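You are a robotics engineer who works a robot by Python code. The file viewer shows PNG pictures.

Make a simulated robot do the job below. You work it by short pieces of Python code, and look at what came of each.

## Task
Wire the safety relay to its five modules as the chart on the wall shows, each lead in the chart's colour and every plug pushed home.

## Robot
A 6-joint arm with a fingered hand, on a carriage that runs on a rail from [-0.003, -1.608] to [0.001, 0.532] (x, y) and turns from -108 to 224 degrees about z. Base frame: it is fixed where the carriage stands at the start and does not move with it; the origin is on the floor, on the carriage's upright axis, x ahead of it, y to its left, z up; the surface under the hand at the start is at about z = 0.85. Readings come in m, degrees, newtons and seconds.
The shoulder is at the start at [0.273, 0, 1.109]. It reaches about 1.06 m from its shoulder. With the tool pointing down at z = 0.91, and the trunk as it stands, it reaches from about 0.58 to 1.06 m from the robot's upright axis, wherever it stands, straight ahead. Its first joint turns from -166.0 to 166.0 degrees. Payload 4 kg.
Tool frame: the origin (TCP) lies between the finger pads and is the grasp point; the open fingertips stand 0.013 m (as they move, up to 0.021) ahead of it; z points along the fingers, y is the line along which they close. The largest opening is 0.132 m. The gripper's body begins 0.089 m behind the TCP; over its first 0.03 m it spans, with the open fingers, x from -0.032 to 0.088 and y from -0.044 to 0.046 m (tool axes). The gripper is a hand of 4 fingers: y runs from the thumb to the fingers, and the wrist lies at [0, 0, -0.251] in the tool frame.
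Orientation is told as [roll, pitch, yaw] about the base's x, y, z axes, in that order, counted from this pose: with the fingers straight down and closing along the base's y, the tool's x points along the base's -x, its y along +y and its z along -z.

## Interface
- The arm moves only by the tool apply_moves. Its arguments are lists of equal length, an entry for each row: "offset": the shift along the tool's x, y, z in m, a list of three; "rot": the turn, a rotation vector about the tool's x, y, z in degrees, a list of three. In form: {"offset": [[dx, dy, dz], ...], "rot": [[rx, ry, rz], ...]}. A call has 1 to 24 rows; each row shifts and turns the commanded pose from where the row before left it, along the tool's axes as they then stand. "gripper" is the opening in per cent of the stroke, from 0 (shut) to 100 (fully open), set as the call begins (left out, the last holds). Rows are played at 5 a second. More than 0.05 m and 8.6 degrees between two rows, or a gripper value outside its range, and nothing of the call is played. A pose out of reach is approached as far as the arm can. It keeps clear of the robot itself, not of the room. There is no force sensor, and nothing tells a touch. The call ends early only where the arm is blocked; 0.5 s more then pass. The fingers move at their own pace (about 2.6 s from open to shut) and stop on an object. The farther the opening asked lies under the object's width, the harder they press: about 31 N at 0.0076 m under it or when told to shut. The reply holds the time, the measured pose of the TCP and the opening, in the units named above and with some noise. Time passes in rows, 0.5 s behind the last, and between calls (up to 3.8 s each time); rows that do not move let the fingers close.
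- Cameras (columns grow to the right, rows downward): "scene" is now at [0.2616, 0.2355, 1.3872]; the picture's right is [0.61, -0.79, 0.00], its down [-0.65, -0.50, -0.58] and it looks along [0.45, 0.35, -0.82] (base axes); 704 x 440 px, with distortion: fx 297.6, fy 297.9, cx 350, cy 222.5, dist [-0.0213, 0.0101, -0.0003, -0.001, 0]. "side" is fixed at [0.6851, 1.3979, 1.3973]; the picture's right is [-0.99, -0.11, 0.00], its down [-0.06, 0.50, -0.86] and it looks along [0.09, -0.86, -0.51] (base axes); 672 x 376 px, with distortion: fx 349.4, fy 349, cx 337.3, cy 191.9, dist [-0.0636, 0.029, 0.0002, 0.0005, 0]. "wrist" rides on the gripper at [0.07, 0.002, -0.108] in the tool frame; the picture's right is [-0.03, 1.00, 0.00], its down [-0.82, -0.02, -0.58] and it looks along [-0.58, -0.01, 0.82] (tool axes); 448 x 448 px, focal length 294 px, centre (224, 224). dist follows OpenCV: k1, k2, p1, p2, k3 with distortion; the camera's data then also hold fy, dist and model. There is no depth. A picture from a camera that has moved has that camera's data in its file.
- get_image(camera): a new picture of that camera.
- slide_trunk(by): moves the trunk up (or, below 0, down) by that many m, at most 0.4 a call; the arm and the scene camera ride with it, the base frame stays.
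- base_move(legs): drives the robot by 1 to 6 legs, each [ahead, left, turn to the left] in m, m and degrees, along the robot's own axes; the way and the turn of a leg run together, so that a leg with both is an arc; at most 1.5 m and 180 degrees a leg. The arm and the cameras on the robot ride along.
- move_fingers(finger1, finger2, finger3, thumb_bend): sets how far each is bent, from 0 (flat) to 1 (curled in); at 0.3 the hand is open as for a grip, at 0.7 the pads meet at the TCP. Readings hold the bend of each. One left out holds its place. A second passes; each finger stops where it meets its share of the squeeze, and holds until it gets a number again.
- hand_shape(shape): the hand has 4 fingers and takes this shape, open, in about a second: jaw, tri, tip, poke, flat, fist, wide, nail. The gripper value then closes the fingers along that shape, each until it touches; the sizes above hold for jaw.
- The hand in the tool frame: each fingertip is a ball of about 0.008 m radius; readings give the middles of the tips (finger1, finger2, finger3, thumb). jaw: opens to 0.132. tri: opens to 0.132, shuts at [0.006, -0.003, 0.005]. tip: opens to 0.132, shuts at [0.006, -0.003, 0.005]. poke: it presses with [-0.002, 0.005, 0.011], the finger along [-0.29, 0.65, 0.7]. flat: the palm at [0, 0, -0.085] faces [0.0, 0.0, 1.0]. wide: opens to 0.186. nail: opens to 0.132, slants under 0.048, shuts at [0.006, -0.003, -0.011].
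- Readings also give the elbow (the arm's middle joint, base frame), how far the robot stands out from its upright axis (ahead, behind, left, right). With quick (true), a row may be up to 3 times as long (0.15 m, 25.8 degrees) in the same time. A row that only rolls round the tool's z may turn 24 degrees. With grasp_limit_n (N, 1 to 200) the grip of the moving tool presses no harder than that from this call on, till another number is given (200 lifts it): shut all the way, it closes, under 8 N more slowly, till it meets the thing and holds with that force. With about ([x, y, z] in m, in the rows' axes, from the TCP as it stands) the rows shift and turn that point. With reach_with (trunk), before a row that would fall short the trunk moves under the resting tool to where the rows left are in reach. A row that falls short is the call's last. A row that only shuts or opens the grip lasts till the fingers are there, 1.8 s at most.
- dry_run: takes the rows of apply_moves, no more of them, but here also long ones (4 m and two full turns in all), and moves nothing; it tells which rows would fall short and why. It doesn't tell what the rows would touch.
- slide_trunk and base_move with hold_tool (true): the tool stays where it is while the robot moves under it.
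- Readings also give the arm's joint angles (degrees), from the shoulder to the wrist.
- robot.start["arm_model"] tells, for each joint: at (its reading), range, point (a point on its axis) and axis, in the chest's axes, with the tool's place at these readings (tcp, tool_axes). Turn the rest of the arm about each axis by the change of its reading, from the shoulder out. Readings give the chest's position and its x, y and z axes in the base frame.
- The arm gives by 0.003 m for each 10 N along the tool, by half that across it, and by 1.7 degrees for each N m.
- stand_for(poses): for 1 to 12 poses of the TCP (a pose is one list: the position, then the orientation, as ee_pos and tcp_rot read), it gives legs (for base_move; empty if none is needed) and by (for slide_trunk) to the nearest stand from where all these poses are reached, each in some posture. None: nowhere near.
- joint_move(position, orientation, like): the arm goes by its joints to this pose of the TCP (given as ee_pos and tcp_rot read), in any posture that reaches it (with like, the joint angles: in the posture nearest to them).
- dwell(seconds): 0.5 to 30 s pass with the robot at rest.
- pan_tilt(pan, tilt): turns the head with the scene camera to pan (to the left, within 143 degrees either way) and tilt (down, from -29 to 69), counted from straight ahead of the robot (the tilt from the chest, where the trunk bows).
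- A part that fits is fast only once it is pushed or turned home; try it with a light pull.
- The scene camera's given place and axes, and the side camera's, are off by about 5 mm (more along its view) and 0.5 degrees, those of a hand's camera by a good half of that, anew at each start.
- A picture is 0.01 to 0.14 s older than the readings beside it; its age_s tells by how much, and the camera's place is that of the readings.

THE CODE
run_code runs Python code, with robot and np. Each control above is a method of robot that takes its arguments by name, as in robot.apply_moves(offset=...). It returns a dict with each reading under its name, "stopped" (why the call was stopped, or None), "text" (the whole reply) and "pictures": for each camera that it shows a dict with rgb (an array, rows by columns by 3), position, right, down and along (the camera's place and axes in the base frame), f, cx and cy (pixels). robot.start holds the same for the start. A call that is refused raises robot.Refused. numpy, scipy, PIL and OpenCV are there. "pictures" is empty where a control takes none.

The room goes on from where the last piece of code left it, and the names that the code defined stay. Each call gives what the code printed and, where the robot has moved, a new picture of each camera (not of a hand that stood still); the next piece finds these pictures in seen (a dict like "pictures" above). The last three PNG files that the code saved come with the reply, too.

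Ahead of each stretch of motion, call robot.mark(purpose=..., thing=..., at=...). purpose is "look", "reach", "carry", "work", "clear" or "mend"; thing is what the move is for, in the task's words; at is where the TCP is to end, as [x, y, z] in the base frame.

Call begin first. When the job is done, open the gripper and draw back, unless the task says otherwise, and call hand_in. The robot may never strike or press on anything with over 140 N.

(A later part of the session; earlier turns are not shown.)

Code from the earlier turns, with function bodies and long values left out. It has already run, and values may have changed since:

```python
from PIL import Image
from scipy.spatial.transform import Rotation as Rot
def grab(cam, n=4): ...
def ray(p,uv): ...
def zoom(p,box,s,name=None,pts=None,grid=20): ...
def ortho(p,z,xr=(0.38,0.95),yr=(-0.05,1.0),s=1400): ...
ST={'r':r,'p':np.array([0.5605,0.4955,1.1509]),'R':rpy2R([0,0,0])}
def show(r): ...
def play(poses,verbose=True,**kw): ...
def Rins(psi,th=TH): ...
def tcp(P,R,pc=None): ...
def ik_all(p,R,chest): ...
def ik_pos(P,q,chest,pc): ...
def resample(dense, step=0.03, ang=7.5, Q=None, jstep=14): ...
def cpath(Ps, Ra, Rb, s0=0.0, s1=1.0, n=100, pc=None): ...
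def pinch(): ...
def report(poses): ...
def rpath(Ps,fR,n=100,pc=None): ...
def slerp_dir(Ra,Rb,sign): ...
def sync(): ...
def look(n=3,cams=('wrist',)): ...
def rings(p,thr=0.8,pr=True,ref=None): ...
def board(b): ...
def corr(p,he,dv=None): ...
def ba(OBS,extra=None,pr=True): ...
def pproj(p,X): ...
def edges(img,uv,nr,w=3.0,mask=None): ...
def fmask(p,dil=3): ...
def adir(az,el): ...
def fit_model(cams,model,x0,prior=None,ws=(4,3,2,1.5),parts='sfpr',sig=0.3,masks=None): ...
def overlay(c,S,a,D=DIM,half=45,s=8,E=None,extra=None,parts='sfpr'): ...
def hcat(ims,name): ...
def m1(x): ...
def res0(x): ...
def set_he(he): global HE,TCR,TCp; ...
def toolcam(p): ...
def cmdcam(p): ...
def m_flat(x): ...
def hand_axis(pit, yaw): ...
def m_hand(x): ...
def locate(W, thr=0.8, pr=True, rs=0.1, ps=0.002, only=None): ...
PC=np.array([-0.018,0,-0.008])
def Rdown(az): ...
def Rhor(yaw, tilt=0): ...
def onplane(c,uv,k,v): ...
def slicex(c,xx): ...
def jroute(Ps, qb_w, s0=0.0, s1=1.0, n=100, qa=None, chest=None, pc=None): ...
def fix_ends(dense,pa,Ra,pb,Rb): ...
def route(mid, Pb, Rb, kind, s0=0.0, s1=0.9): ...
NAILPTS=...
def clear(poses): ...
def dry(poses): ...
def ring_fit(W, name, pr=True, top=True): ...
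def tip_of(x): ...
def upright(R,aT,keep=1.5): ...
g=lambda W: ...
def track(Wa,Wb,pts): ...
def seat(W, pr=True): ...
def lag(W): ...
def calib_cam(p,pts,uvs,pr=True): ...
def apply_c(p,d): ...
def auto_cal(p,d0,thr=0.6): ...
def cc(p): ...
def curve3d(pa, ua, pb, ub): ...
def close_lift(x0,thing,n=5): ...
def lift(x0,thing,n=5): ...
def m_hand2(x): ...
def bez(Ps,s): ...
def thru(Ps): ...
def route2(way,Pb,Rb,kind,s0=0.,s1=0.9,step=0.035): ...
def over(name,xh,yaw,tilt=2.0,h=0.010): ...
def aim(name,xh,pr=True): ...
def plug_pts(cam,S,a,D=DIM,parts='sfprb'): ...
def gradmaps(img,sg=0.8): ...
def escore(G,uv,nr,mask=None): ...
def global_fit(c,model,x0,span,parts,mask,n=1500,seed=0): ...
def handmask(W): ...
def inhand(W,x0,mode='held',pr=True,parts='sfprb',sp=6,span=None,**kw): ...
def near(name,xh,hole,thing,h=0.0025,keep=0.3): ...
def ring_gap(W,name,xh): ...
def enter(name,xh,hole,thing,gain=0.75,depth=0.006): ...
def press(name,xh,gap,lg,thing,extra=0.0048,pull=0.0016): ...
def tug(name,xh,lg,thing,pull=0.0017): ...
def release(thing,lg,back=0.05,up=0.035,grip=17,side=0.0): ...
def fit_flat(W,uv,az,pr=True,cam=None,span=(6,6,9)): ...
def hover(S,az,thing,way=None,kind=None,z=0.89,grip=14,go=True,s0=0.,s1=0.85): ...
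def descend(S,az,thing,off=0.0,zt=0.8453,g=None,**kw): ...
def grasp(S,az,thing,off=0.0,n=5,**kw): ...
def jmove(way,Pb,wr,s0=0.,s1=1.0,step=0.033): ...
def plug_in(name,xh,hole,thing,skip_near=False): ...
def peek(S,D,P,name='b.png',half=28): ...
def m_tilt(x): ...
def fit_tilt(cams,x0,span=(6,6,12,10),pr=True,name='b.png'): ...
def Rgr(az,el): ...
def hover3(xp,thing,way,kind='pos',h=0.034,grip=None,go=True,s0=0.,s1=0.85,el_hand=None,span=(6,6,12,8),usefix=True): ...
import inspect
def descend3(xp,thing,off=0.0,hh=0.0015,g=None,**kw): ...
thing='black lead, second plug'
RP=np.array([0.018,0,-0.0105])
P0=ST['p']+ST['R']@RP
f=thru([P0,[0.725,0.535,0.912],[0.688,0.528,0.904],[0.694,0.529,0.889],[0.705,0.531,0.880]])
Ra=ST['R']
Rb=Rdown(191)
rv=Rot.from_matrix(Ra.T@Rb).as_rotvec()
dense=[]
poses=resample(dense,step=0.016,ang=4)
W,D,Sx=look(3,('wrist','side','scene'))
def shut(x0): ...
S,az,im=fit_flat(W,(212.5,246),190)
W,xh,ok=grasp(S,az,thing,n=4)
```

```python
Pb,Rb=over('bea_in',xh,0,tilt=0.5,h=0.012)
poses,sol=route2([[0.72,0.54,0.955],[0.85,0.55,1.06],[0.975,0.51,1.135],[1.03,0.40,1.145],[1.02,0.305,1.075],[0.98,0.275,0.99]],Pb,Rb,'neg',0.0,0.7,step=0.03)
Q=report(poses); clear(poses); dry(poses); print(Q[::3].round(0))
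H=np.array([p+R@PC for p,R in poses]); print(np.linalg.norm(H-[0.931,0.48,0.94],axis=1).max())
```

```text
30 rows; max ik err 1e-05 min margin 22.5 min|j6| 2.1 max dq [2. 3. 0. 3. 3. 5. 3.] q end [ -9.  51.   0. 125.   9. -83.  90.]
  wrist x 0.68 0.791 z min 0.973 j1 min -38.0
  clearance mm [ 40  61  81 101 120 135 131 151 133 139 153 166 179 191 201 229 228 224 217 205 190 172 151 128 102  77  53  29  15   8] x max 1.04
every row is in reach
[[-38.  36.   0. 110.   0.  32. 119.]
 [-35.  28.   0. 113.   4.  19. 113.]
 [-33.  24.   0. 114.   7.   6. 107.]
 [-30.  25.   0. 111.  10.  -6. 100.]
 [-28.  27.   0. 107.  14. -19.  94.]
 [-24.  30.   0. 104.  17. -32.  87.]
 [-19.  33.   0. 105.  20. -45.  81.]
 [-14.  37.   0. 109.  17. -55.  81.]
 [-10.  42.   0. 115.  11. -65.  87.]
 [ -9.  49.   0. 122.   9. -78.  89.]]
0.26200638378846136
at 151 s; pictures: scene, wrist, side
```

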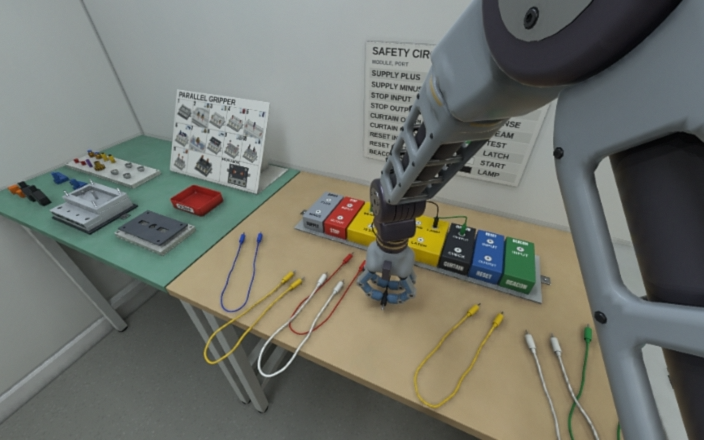

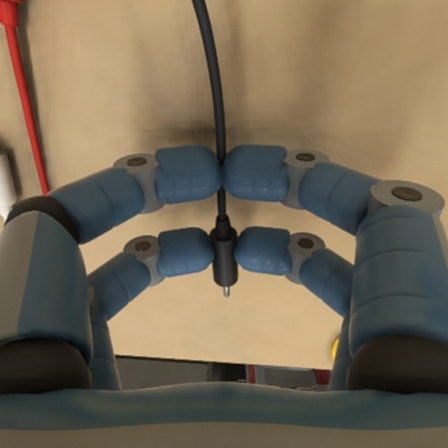

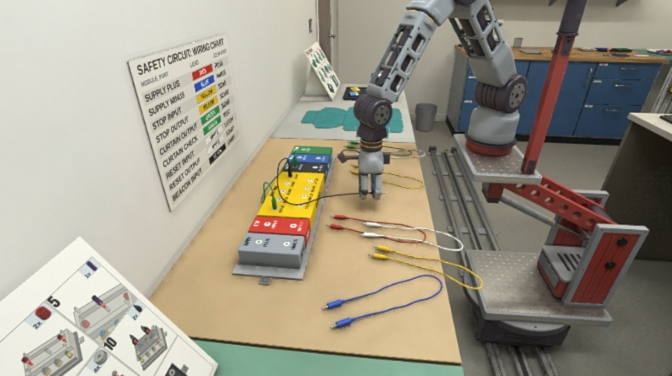

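```python
robot.mark(purpose='carry', thing=thing+', to BEACON INPUT', at=poses[-1][0].tolist())
play(poses,grasp_limit_n=16)
W,xh,hole,ims=aim('bea_in',xh); hcat(ims,'a.png')
```

```text
t 157.8 stopped None pos [0.942  0.2697 0.9631] err mm [-0.4 -0.3  0.2] rot err [-0.06  0.13 -0.19] w 0.0002 bend [0.77, 0.74, 0.74, 0.86]
   tips [[0.0177, 0.0042, -0.0129], [-0.0182, 0.011, -0.0128], [-0.0182, -0.011, -0.0122], [0.018, -0.0045, -0.0127]] q [-9.0, 51.1, 0.0, 124.5, 9.4, -83.3, 90.0] chest [0.2731, 0.2014, 1.1087]
lag mm [ 0.  -0.4 -0.3]
in hand g,y,h,pitch,yaw,r [ 19.24   0.1   -1.48 -85.49  -0.01   5.71] rms 0.38 score 3.46 tip [-51.26   0.09  -6.86]
hole [0.932  0.2702 0.8996] vs board [ 1.6  0.1 -2.6] ring by size z 0.9016 hole-tip mm [ -1.52  -0.43 -12.39] axis [ 0.039  0.014 -0.999]
at 158 s; pictures: scene, wrist, side, a.png
```

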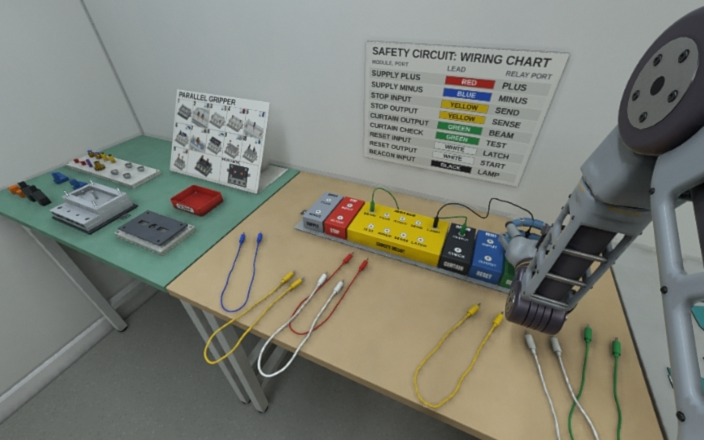

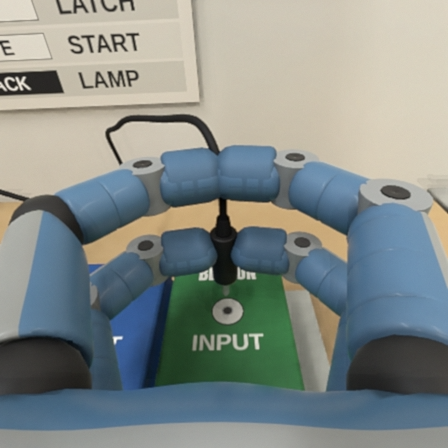

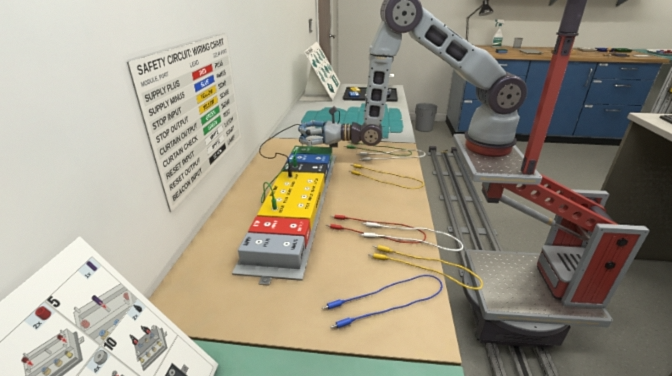

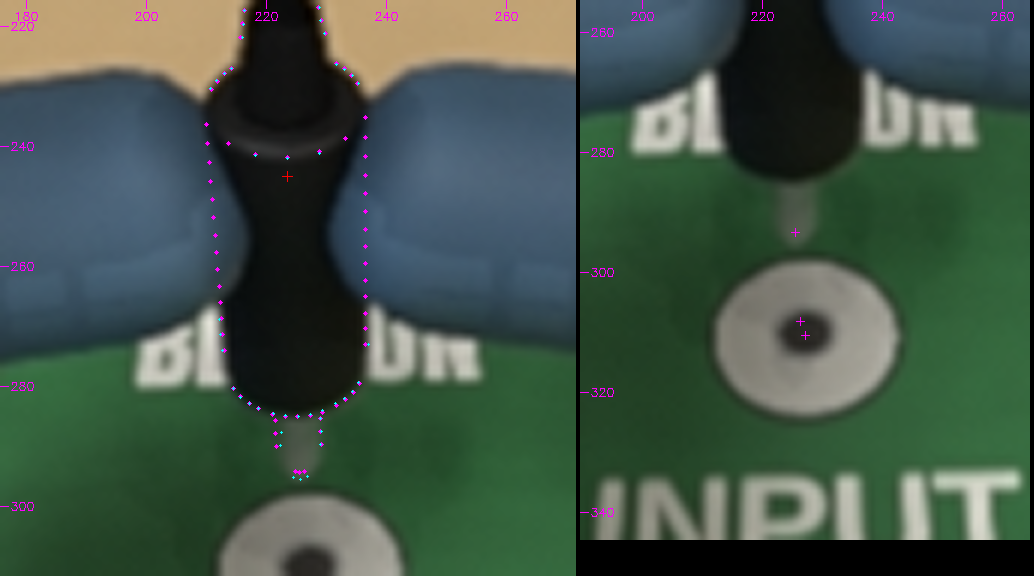

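```python
xh,lg,hole=plug_in('bea_in',xh,hole,thing)
```

```text
t 158.8 stopped None pos [0.9427 0.2705 0.9525] err mm [-0.5  0.2 -0.1] rot err [0.14 0.09 0.03] w 0.0002 bend [0.77, 0.74, 0.74, 0.86]
   tips [[0.0177, 0.0042, -0.0129], [-0.0182, 0.011, -0.0128], [-0.0182, -0.011, -0.0122], [0.018, -0.0045, -0.0127]] q [-9.0, 50.9, 0.0, 124.5, 9.5, -80.6, 89.4] chest [0.2731, 0.2013, 1.1087]
lag mm [-0.5 -0.8 -0.1]
in hand g,y,h,pitch,yaw,r [ 19.21   0.09  -1.48 -85.34  -0.1    5.68] rms 0.35 score 3.17 tip [-51.22   0.02  -6.78]
hole [0.9321 0.2705 0.8996] vs board [ 1.7  0.3 -2.6] ring by size z 0.9008 hole-tip mm [-0.    0.21 -2.53] axis [-0.003  0.002 -1.   ]
t 160.2 stopped None pos [0.9424 0.2692 0.9455] err mm [-0.8 -1.2  1.4] rot err [ 0.14 -0.01 -0.17] w 0.0002 bend [0.77, 0.74, 0.74, 0.86]
   tips [[0.0184, 0.0033, -0.0122], [-0.0182, 0.011, -0.0128], [-0.0182, -0.011, -0.0122], [0.018, -0.0045, -0.0127]] q [-9.1, 51.9, 0.0, 124.0, 9.5, -81.1, 89.5] chest [0.273, 0.2013, 1.1088]
lag mm [-0.6 -0.5  1.7]
in hand g,y,h,pitch,yaw,r [ 19.19   0.12  -1.49 -86.12  -0.03   5.75] rms 0.17 score 3.58 tip [-51.21   0.1   -7.24]
gap shoulder-ring mm 9.2 side 0.0 score 42.3
t 161.6 stopped None pos [0.9415 0.27   0.9364] err mm [-1.7 -0.4  5.2] rot err [ 0.14 -0.21 -0.07] w 0.0 bend [0.76, 0.74, 0.74, 0.85]
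   tips [[0.0177, 0.0029, -0.0117], [-0.0182, 0.011, -0.0128], [-0.0181, -0.0103, -0.0121], [0.0178, -0.0042, -0.0117]] q [-9.1, 53.4, 0.0, 123.4, 9.5, -82.2, 89.6] chest [0.2727, 0.2005, 1.1093]
lag mm [-0.9 -0.6  5. ]
in hand g,y,h,pitch,yaw,r [ 18.8    0.58  -1.49 -86.15  -0.03   5.81] rms 0.18 score 3.69 tip [-50.83   0.56  -7.28]
gap shoulder-ring mm 0.4 side 0.0 score 36.3
t 162.4 stopped None pos [0.9412 0.2699 0.9368] err mm [-2.  -0.5 -1.2] rot err [ 0.11 -0.01 -0.07] w 0.0 bend [0.76, 0.74, 0.74, 0.85]
   tips [[0.0177, 0.0029, -0.0117], [-0.0182, 0.011, -0.0128], [-0.0181, -0.0103, -0.0121], [0.0178, -0.0042, -0.0117]] q [-9.1, 53.1, 0.0, 123.7, 9.5, -81.9, 89.6] chest [0.273, 0.2022, 1.1087]
lag mm [-1.6  0.  -1. ]
in hand g,y,h,pitch,yaw,r [ 19.01   0.52  -1.5  -85.42  -0.13   5.81] rms 0.19 score 3.69 tip [-51.03   0.45  -6.85]
gap shoulder-ring mm 0.4 side 0.0 score 36.2
HOME
at 162 s; pictures: scene, wrist, side, a.png
```

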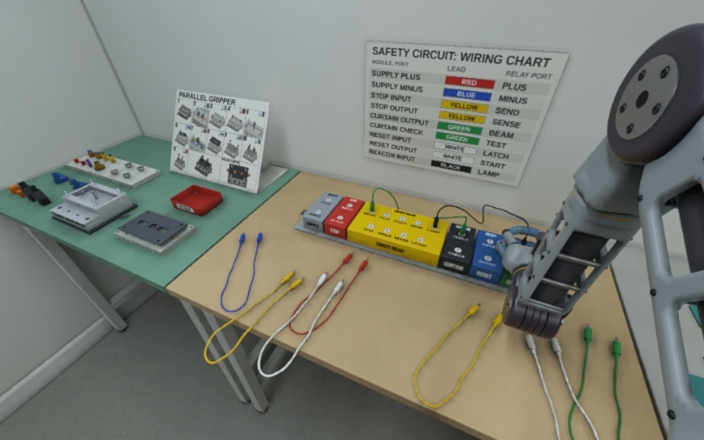

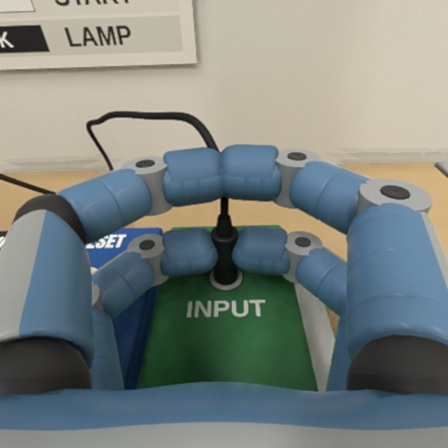

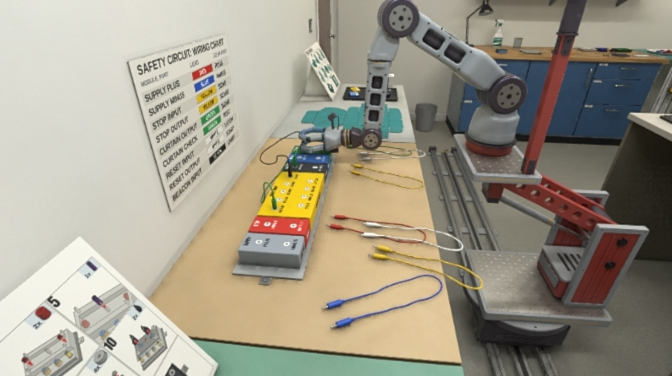

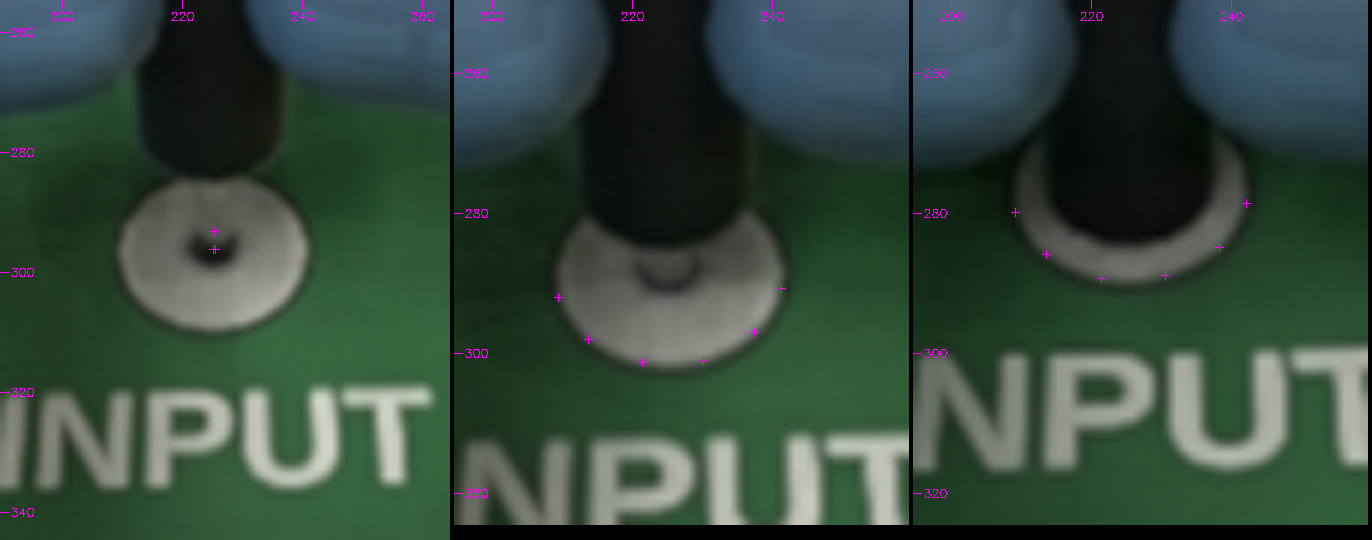

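```python
W,D,Sx=release(thing,lg,back=0.05,up=0.04,grip=14)
Image.fromarray(ortho(cc(Sx),0.856,(0.48,0.86),(0.03,0.50),2600)).save('b.png')
print(NAILPTS)
```

```text
t 164.2 stopped None pos [0.8913 0.2703 0.9783] err mm [-1.9 -0.2  1.4] rot err [ 0.16  0.09 -0.07] w 0.0191 bend [0.7, 0.7, 0.7, 0.54]
   tips [[0.0179, 0.0184, -0.0108], [-0.0179, 0.0168, -0.011], [-0.0177, -0.0173, -0.0102], [0.0183, -0.0183, -0.0106]] q [-10.5, 46.0, 0.0, 133.7, 10.8, -84.8, 90.1] chest [0.2728, 0.2023, 1.1088]
[[-0.028  0.047 -0.018]
 [-0.028 -0.047 -0.018]
 [-0.028  0.06  -0.05 ]
 [-0.028 -0.06  -0.05 ]
 [-0.028  0.02  -0.003]
 [-0.028 -0.02  -0.003]
 [ 0.028  0.047 -0.018]
 [ 0.028 -0.047 -0.018]
 [ 0.028  0.06  -0.05 ]
 [ 0.028 -0.06  -0.05 ]
 [ 0.028  0.02  -0.003]
 [ 0.028 -0.02  -0.003]
 [-0.034 -0.046 -0.089]
 [-0.034 -0.046 -0.13 ]
 [-0.034  0.046 -0.089]
 [-0.034  0.046 -0.13 ]
 [ 0.034 -0.046 -0.089]
 [ 0.034 -0.046 -0.13 ]
 [ 0.034  0.046 -0.089]
 [ 0.034  0.046 -0.13 ]
 [-0.054 -0.015 -0.109]
 [-0.054 -0.015 -0.135]
 [-0.054  0.015 -0.109]
 [-0.054  0.015 -0.135]
 [ 0.09  -0.015 -0.09 ]
 [ 0.09  -0.015 -0.125]
 [ 0.09   0.015 -0.09 ]
 [ 0.09   0.015 -0.125]
 [-0.053  0.    -0.009]]
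at 164 s; pictures: scene, wrist, side, a.png, b.png
```

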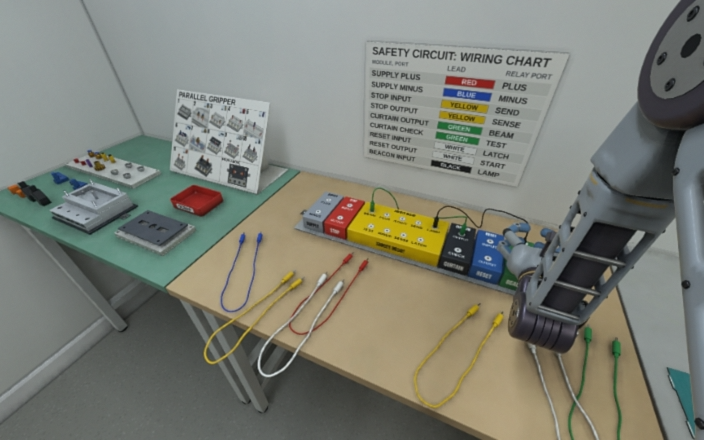

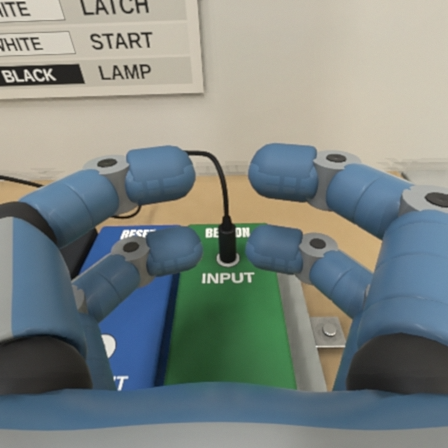

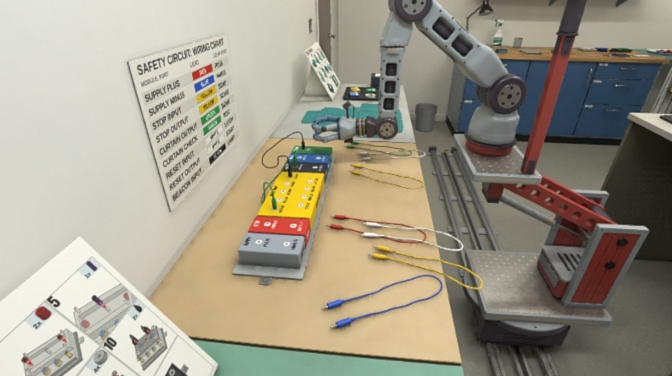

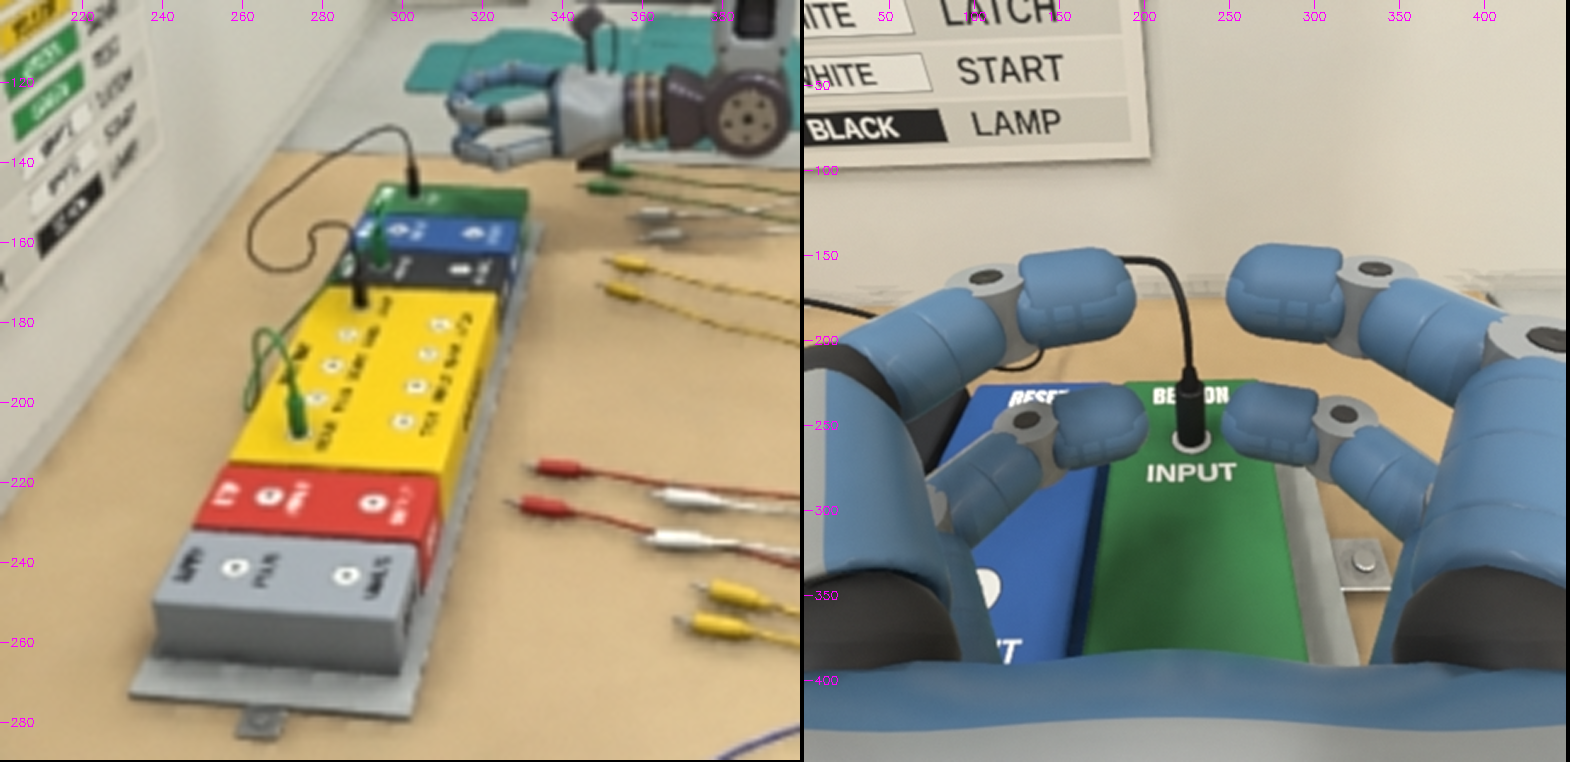

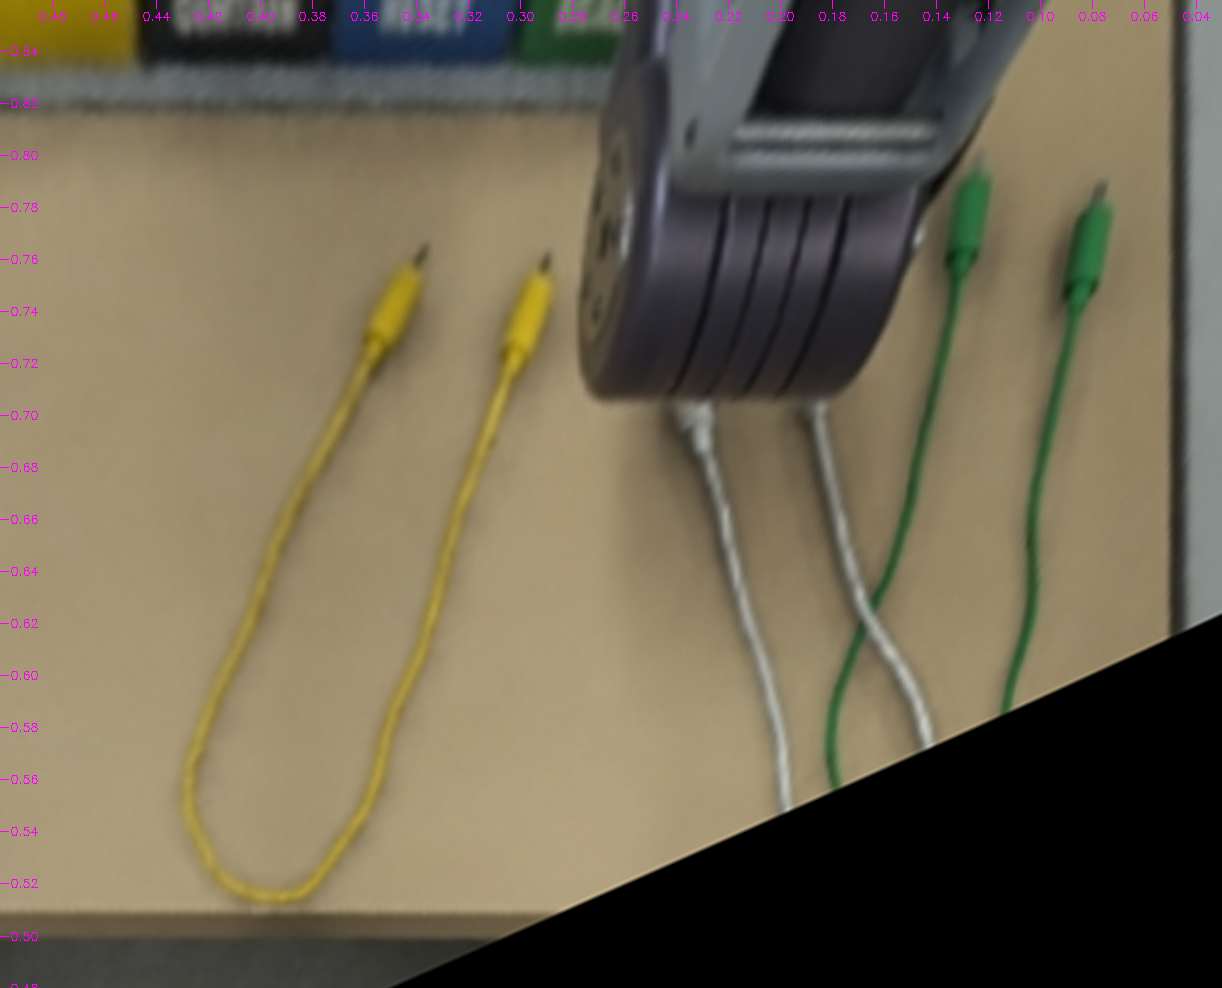

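```python
cs,cd=cc(Sx),cc(D)
xp=fit_tilt([cs,cd],[756,342,-27,0],span=(5,5,8,0.01),name='b.png'); S,a,_=m_tilt(xp)
thing='yellow lead (STOP INPUT to SEND), first plug'
poses=hover(S,xp[2],thing,way=[[0.82,0.29,0.985],[0.762,0.335,0.955]],kind='pos',go=False,s1=0.88); dry(poses)
# finger geometry from the wrist picture
ct=toolcam(W)
for u,xt in (((131,248),-0.009),((318,244),-0.009),((107,163),0.027),((336,157),0.027)):
    d=ray(ct,np.array(u,float))[0]; print((ct['position']+d*(xt-ct['position'][0])/d[0]).round(4))
```

```text
plug x,y,az,el [751.37 344.02 -27.     0.  ] score 4.88
23 rows; max ik err 1e-05 min margin 7.6 min|j6| 1.0 max dq [1. 4. 0. 3. 1. 6. 7.] q end [-19.  32.   0. 120.   0.  28. -43.]
  wrist x 0.62 0.722 z min 1.009 j1 min -19.0
  clearance mm [ 25  32  38  45  51  56  86  88  88 105 104 103 101 100  96  90  83  77  72  67  62  46  35] x max 0.89
every row is in reach
[-0.009  -0.0368 -0.0197]
[-0.009   0.0379 -0.0195]
[ 0.027  -0.0374 -0.0187]
[ 0.027   0.0384 -0.0184]
at 164 s; pictures: scene, wrist, side, b.png
```

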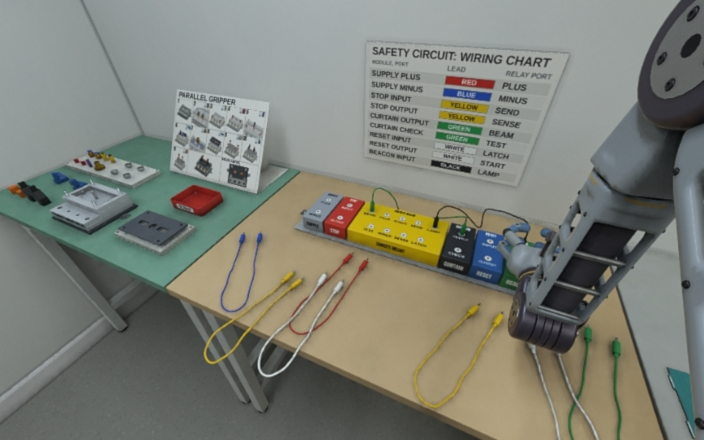

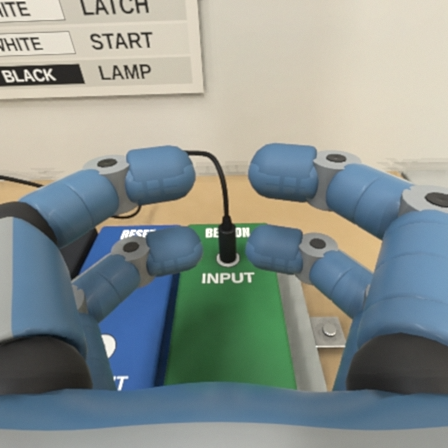

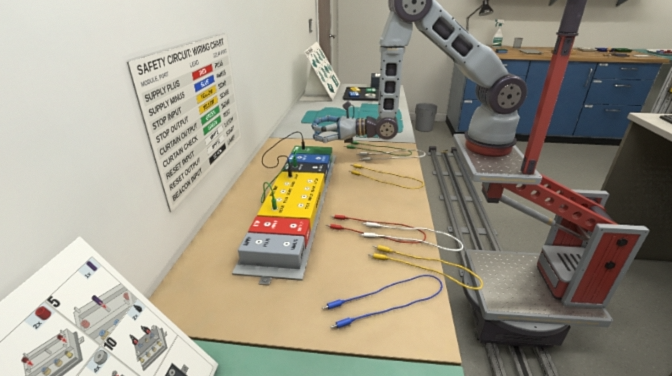

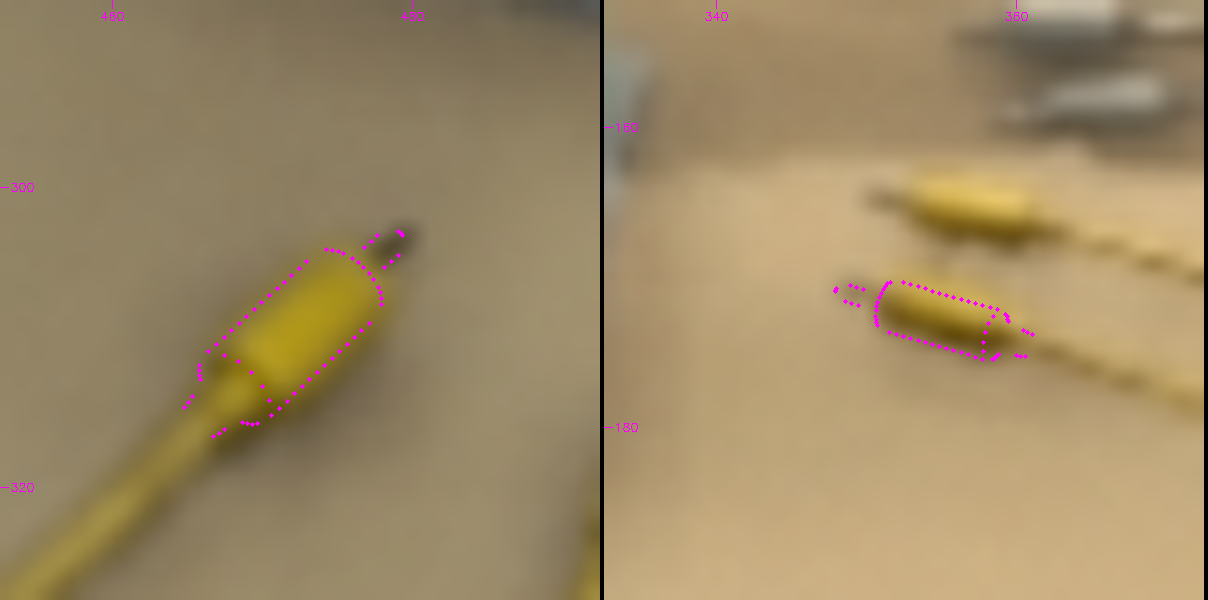

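```python
W,S,az=hover(S,xp[2],thing,way=[[0.82,0.29,0.985],[0.762,0.335,0.955]],kind='pos',s1=0.88,grip=None)
```

```text
23 rows; max ik err 1e-05 min margin 7.6 min|j6| 1.0 max dq [1. 4. 0. 3. 1. 6. 7.] q end [-19.  32.   0. 120.   0.  28. -43.]
  wrist x 0.62 0.722 z min 1.009 j1 min -19.0
  clearance mm [ 25  32  38  45  51  56  86  88  88 105 104 103 101 100  96  90  83  77  72  67  62  46  35] x max 0.89
t 169.4 stopped None pos [0.7169 0.3606 0.8816] err mm [-0.2 -0.9 -0.4] rot err [-0.13 -0.04 -0.2 ] w 0.0191 bend [0.7, 0.7, 0.7, 0.54]
   tips [[0.0179, 0.0184, -0.0108], [-0.0179, 0.0168, -0.011], [-0.0177, -0.0173, -0.0102], [0.0183, -0.0183, -0.0106]] q [-19.6, 32.3, 0.0, 119.7, -0.2, 28.0, -42.7] chest [0.2729, 0.2022, 1.1088]
flat [751.5  342.87 -26.96] rms 0.35 score 3.59
at 169 s; pictures: scene, wrist, side, a.png
```

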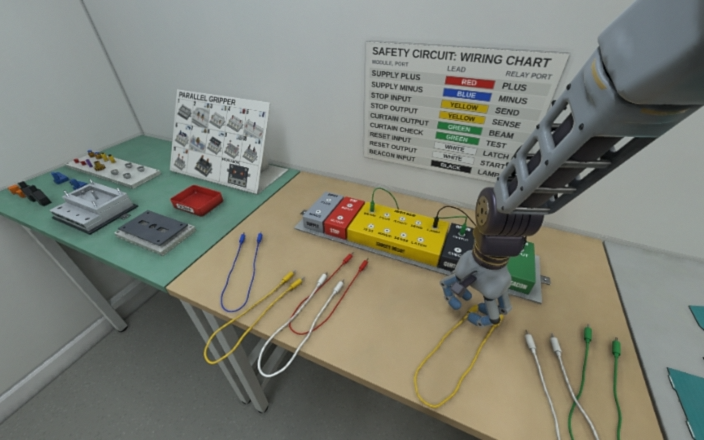

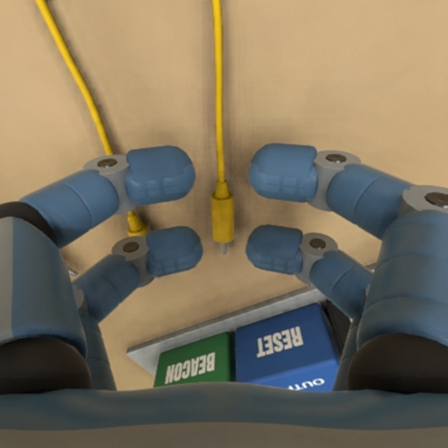

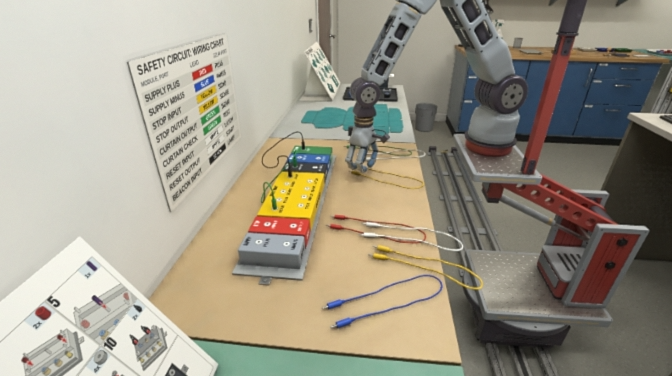

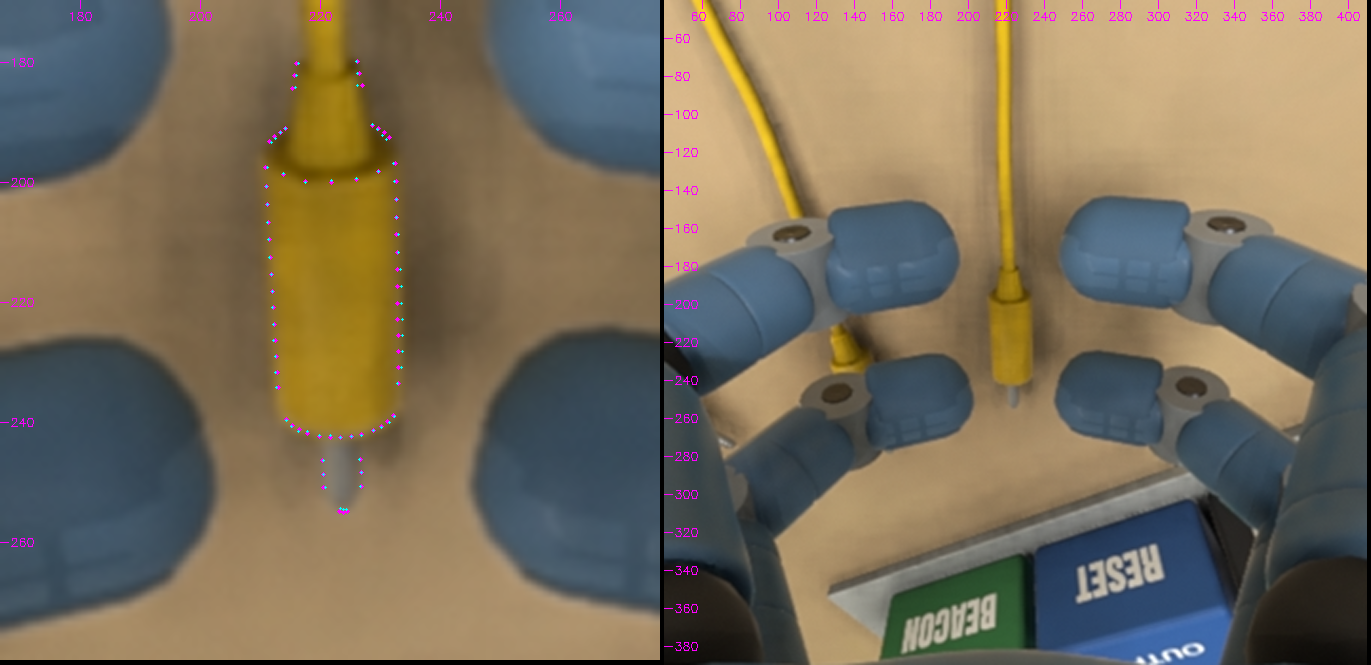

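```python
W,xh,ok=grasp(S,az,thing,n=3)
if ok:
    up_=jmove([[0.70,0.36,0.98],[0.64,0.385,1.15],[0.60,0.405,1.29]],[0.592,0.42,1.37],[0,50,10]); Q=report(up_); dry(up_); print(Q[::3].round(0)); print(up_[-1][1].round(2))
```

```text
t 171.0 stopped None pos [0.7171 0.3605 0.8464] err mm [-0.1  0.2  1.1] rot err [-0.05 -0.09 -0.24] w 0.019 bend [0.7, 0.7, 0.7, 0.54]
   tips [[0.0183, 0.0162, -0.011], [-0.0179, 0.0168, -0.011], [-0.0183, -0.0176, -0.0103], [0.0185, -0.0171, -0.0107]] q [-19.5, 36.5, 0.0, 119.9, -0.2, 23.6, -42.7] chest [0.2728, 0.2022, 1.1088]
lag mm [-0.1  0.6  0.8]
in hand g,y,h,pitch,yaw,r [ 20.28  -0.4   -1.22 -90.22  -0.12   6.03] rms 0.53 score 3.47 tip [-52.28  -0.47  -9.35]
t 172.4 stopped None pos [0.7168 0.3609 0.8468] err mm [-0.4  0.6  1.5] rot err [ 0.    0.   -0.24] w 0.004 bend [0.75, 0.72, 0.72, 0.61]
   tips [[0.0177, 0.0075, -0.0104], [-0.0178, 0.0133, -0.011], [-0.0176, -0.0133, -0.0111], [0.0193, -0.0075, -0.01]] q [-19.5, 36.4, 0.0, 119.8, 0.0, 23.8, -42.9] chest [0.2728, 0.2022, 1.1088]
in hand g,y,h,pitch,yaw,r [ 20.67  -0.71  -1.22 -90.11   1.47   5.79] rms 0.44 score 2.93 tip [-52.65   0.18  -9.28]
front gap 26.6 [[0.0177, 0.0075, -0.0104], [-0.0178, 0.0133, -0.011], [-0.0176, -0.0133, -0.0111], [0.0193, -0.0075, -0.01]]
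t 174.5 stopped None pos [0.7171 0.3607 0.8687] err mm [-0.1  0.4 -0.6] rot err [-0.05 -0.09 -0.24] w 0.0028 bend [0.75, 0.73, 0.72, 0.61]
   tips [[0.0175, 0.006, -0.0104], [-0.0183, 0.0105, -0.0123], [-0.0176, -0.0122, -0.0112], [0.0184, -0.0081, -0.0104]] q [-19.5, 33.7, 0.0, 120.0, -0.2, 26.3, -42.8] chest [0.2729, 0.2022, 1.1088]
in hand g,y,h,pitch,yaw,r [ 20.68  -0.51  -1.21 -89.9    1.38   5.74] rms 0.32 score 3.06 tip [-52.67   0.32  -9.15]
front gap 22.7
held
18 rows; max ik err 0.0 min margin 18.1 min|j6| 27.1 max dq [1. 5. 0. 3. 0. 1. 3.] q end [-37. -26.   0. 114.   0.  50.  10.]
  wrist x 0.456 0.711 z min 1.134 j1 min -37.0
every row is in reach
[[-20.  32.   0. 121.  -0.  27. -42.]
 [-22.  18.   0. 126.  -0.  31. -32.]
 [-25.   4.   0. 128.  -0.  36. -22.]
 [-29.  -9.   0. 129.   0.  40. -13.]
 [-33. -20.   0. 126.   0.  44.  -3.]
 [-36. -25.   0. 118.   0.  48.   7.]]
[[-0.49  0.7   0.52]
 [ 0.87  0.31  0.39]
 [ 0.11  0.65 -0.75]]
at 180 s; pictures: scene, wrist, side, a.png
```

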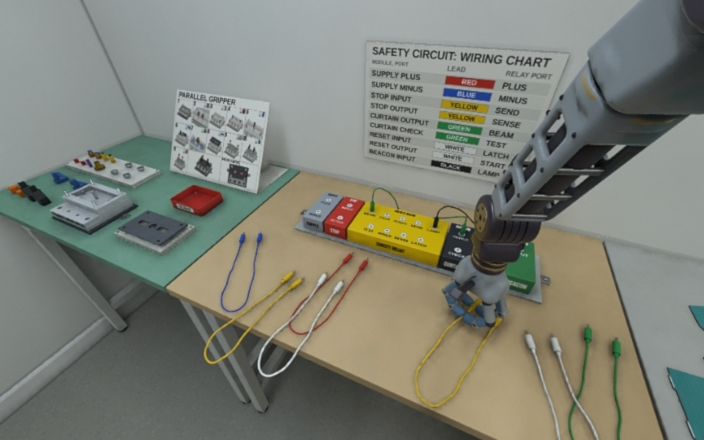

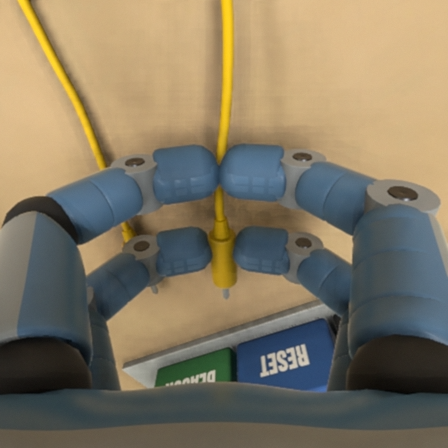

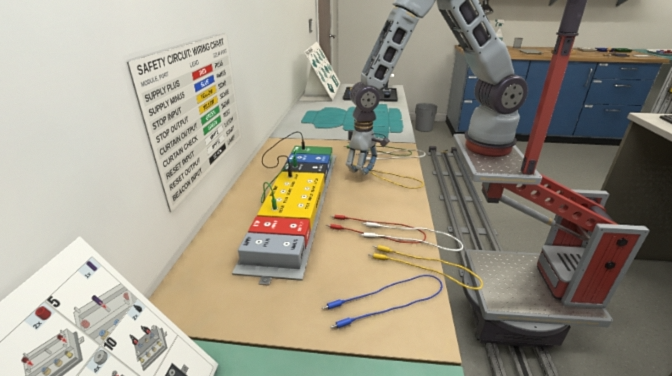

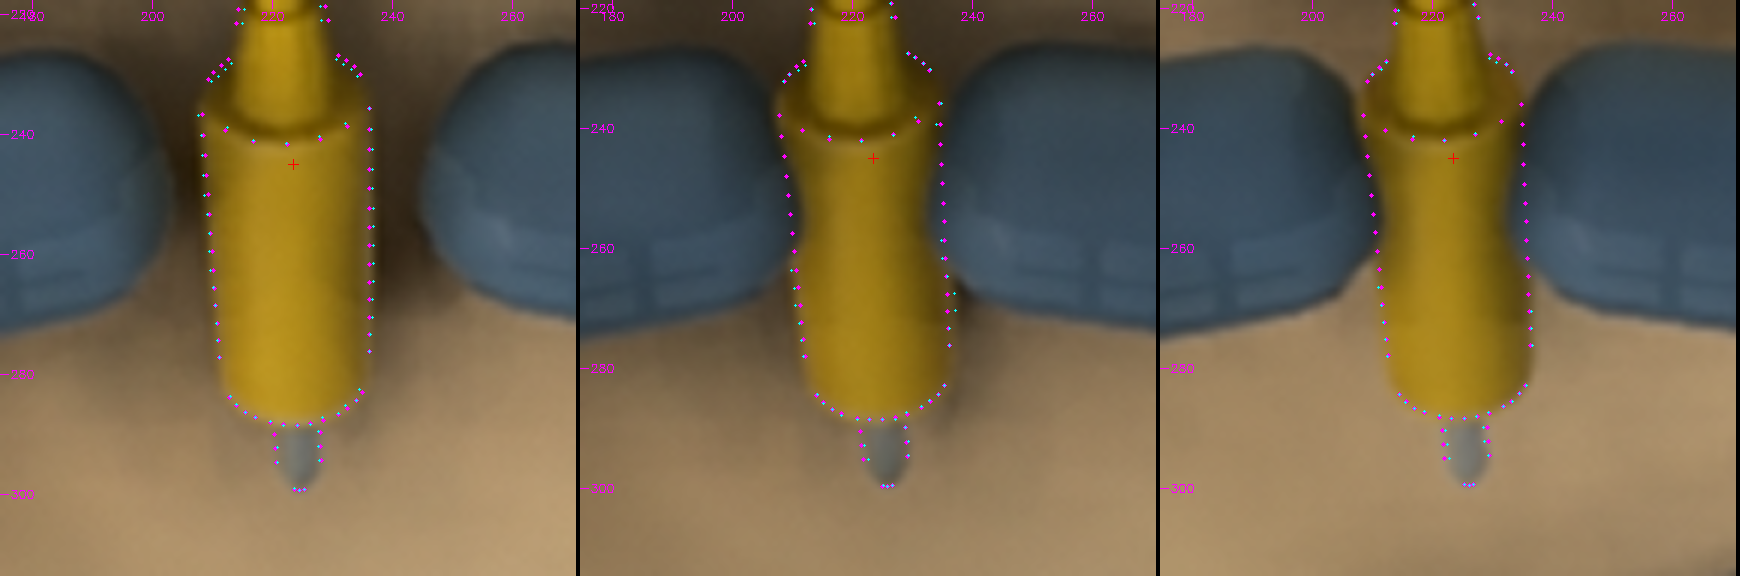

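```python
up_=jmove([[0.70,0.36,0.98],[0.645,0.385,1.15],[0.615,0.405,1.29]],[0.605,0.42,1.365],[0,50,10]); Q=report(up_)
robot.mark(purpose='carry', thing=thing+': lift the lead clear', at=up_[-1][0].tolist())
play(up_,grasp_limit_n=16)
W,D,Sx=look(2,('wrist','side','scene')); xh,im=inhand(W,xh)
hcat([im,zoom(D,(300,0,480,260),3),zoom(Sx,(250,0,560,440),1.8)],'a.png')
```

```text
18 rows; max ik err 0.0 min margin 18.5 min|j6| 27.1 max dq [1. 5. 0. 3. 0. 1. 3.] q end [-36. -24.   0. 114.   0.  50.  10.]
  wrist x 0.47 0.711 z min 1.134 j1 min -36.0
t 185.0 stopped None pos [0.5999 0.4394 1.3605] err mm [-0.8  0.6 -0.4] rot err [-0.04 -0.16 -0.03] w 0.0008 bend [0.76, 0.74, 0.73, 0.85]
   tips [[0.0177, 0.0054, -0.0117], [-0.0182, 0.0101, -0.0124], [-0.0178, -0.0103, -0.0116], [0.019, -0.0072, -0.0106]] q [-36.0, -23.6, 0.0, 113.6, -0.5, 49.8, 10.6] chest [0.2728, 0.2022, 1.1088]
in hand g,y,h,pitch,yaw,r [ 20.47  -0.23  -1.21 -89.25   1.16   5.8 ] rms 0.31 score 3.63 tip [-52.48   0.47  -8.76]
at 188 s; pictures: scene, wrist, side, a.png
```

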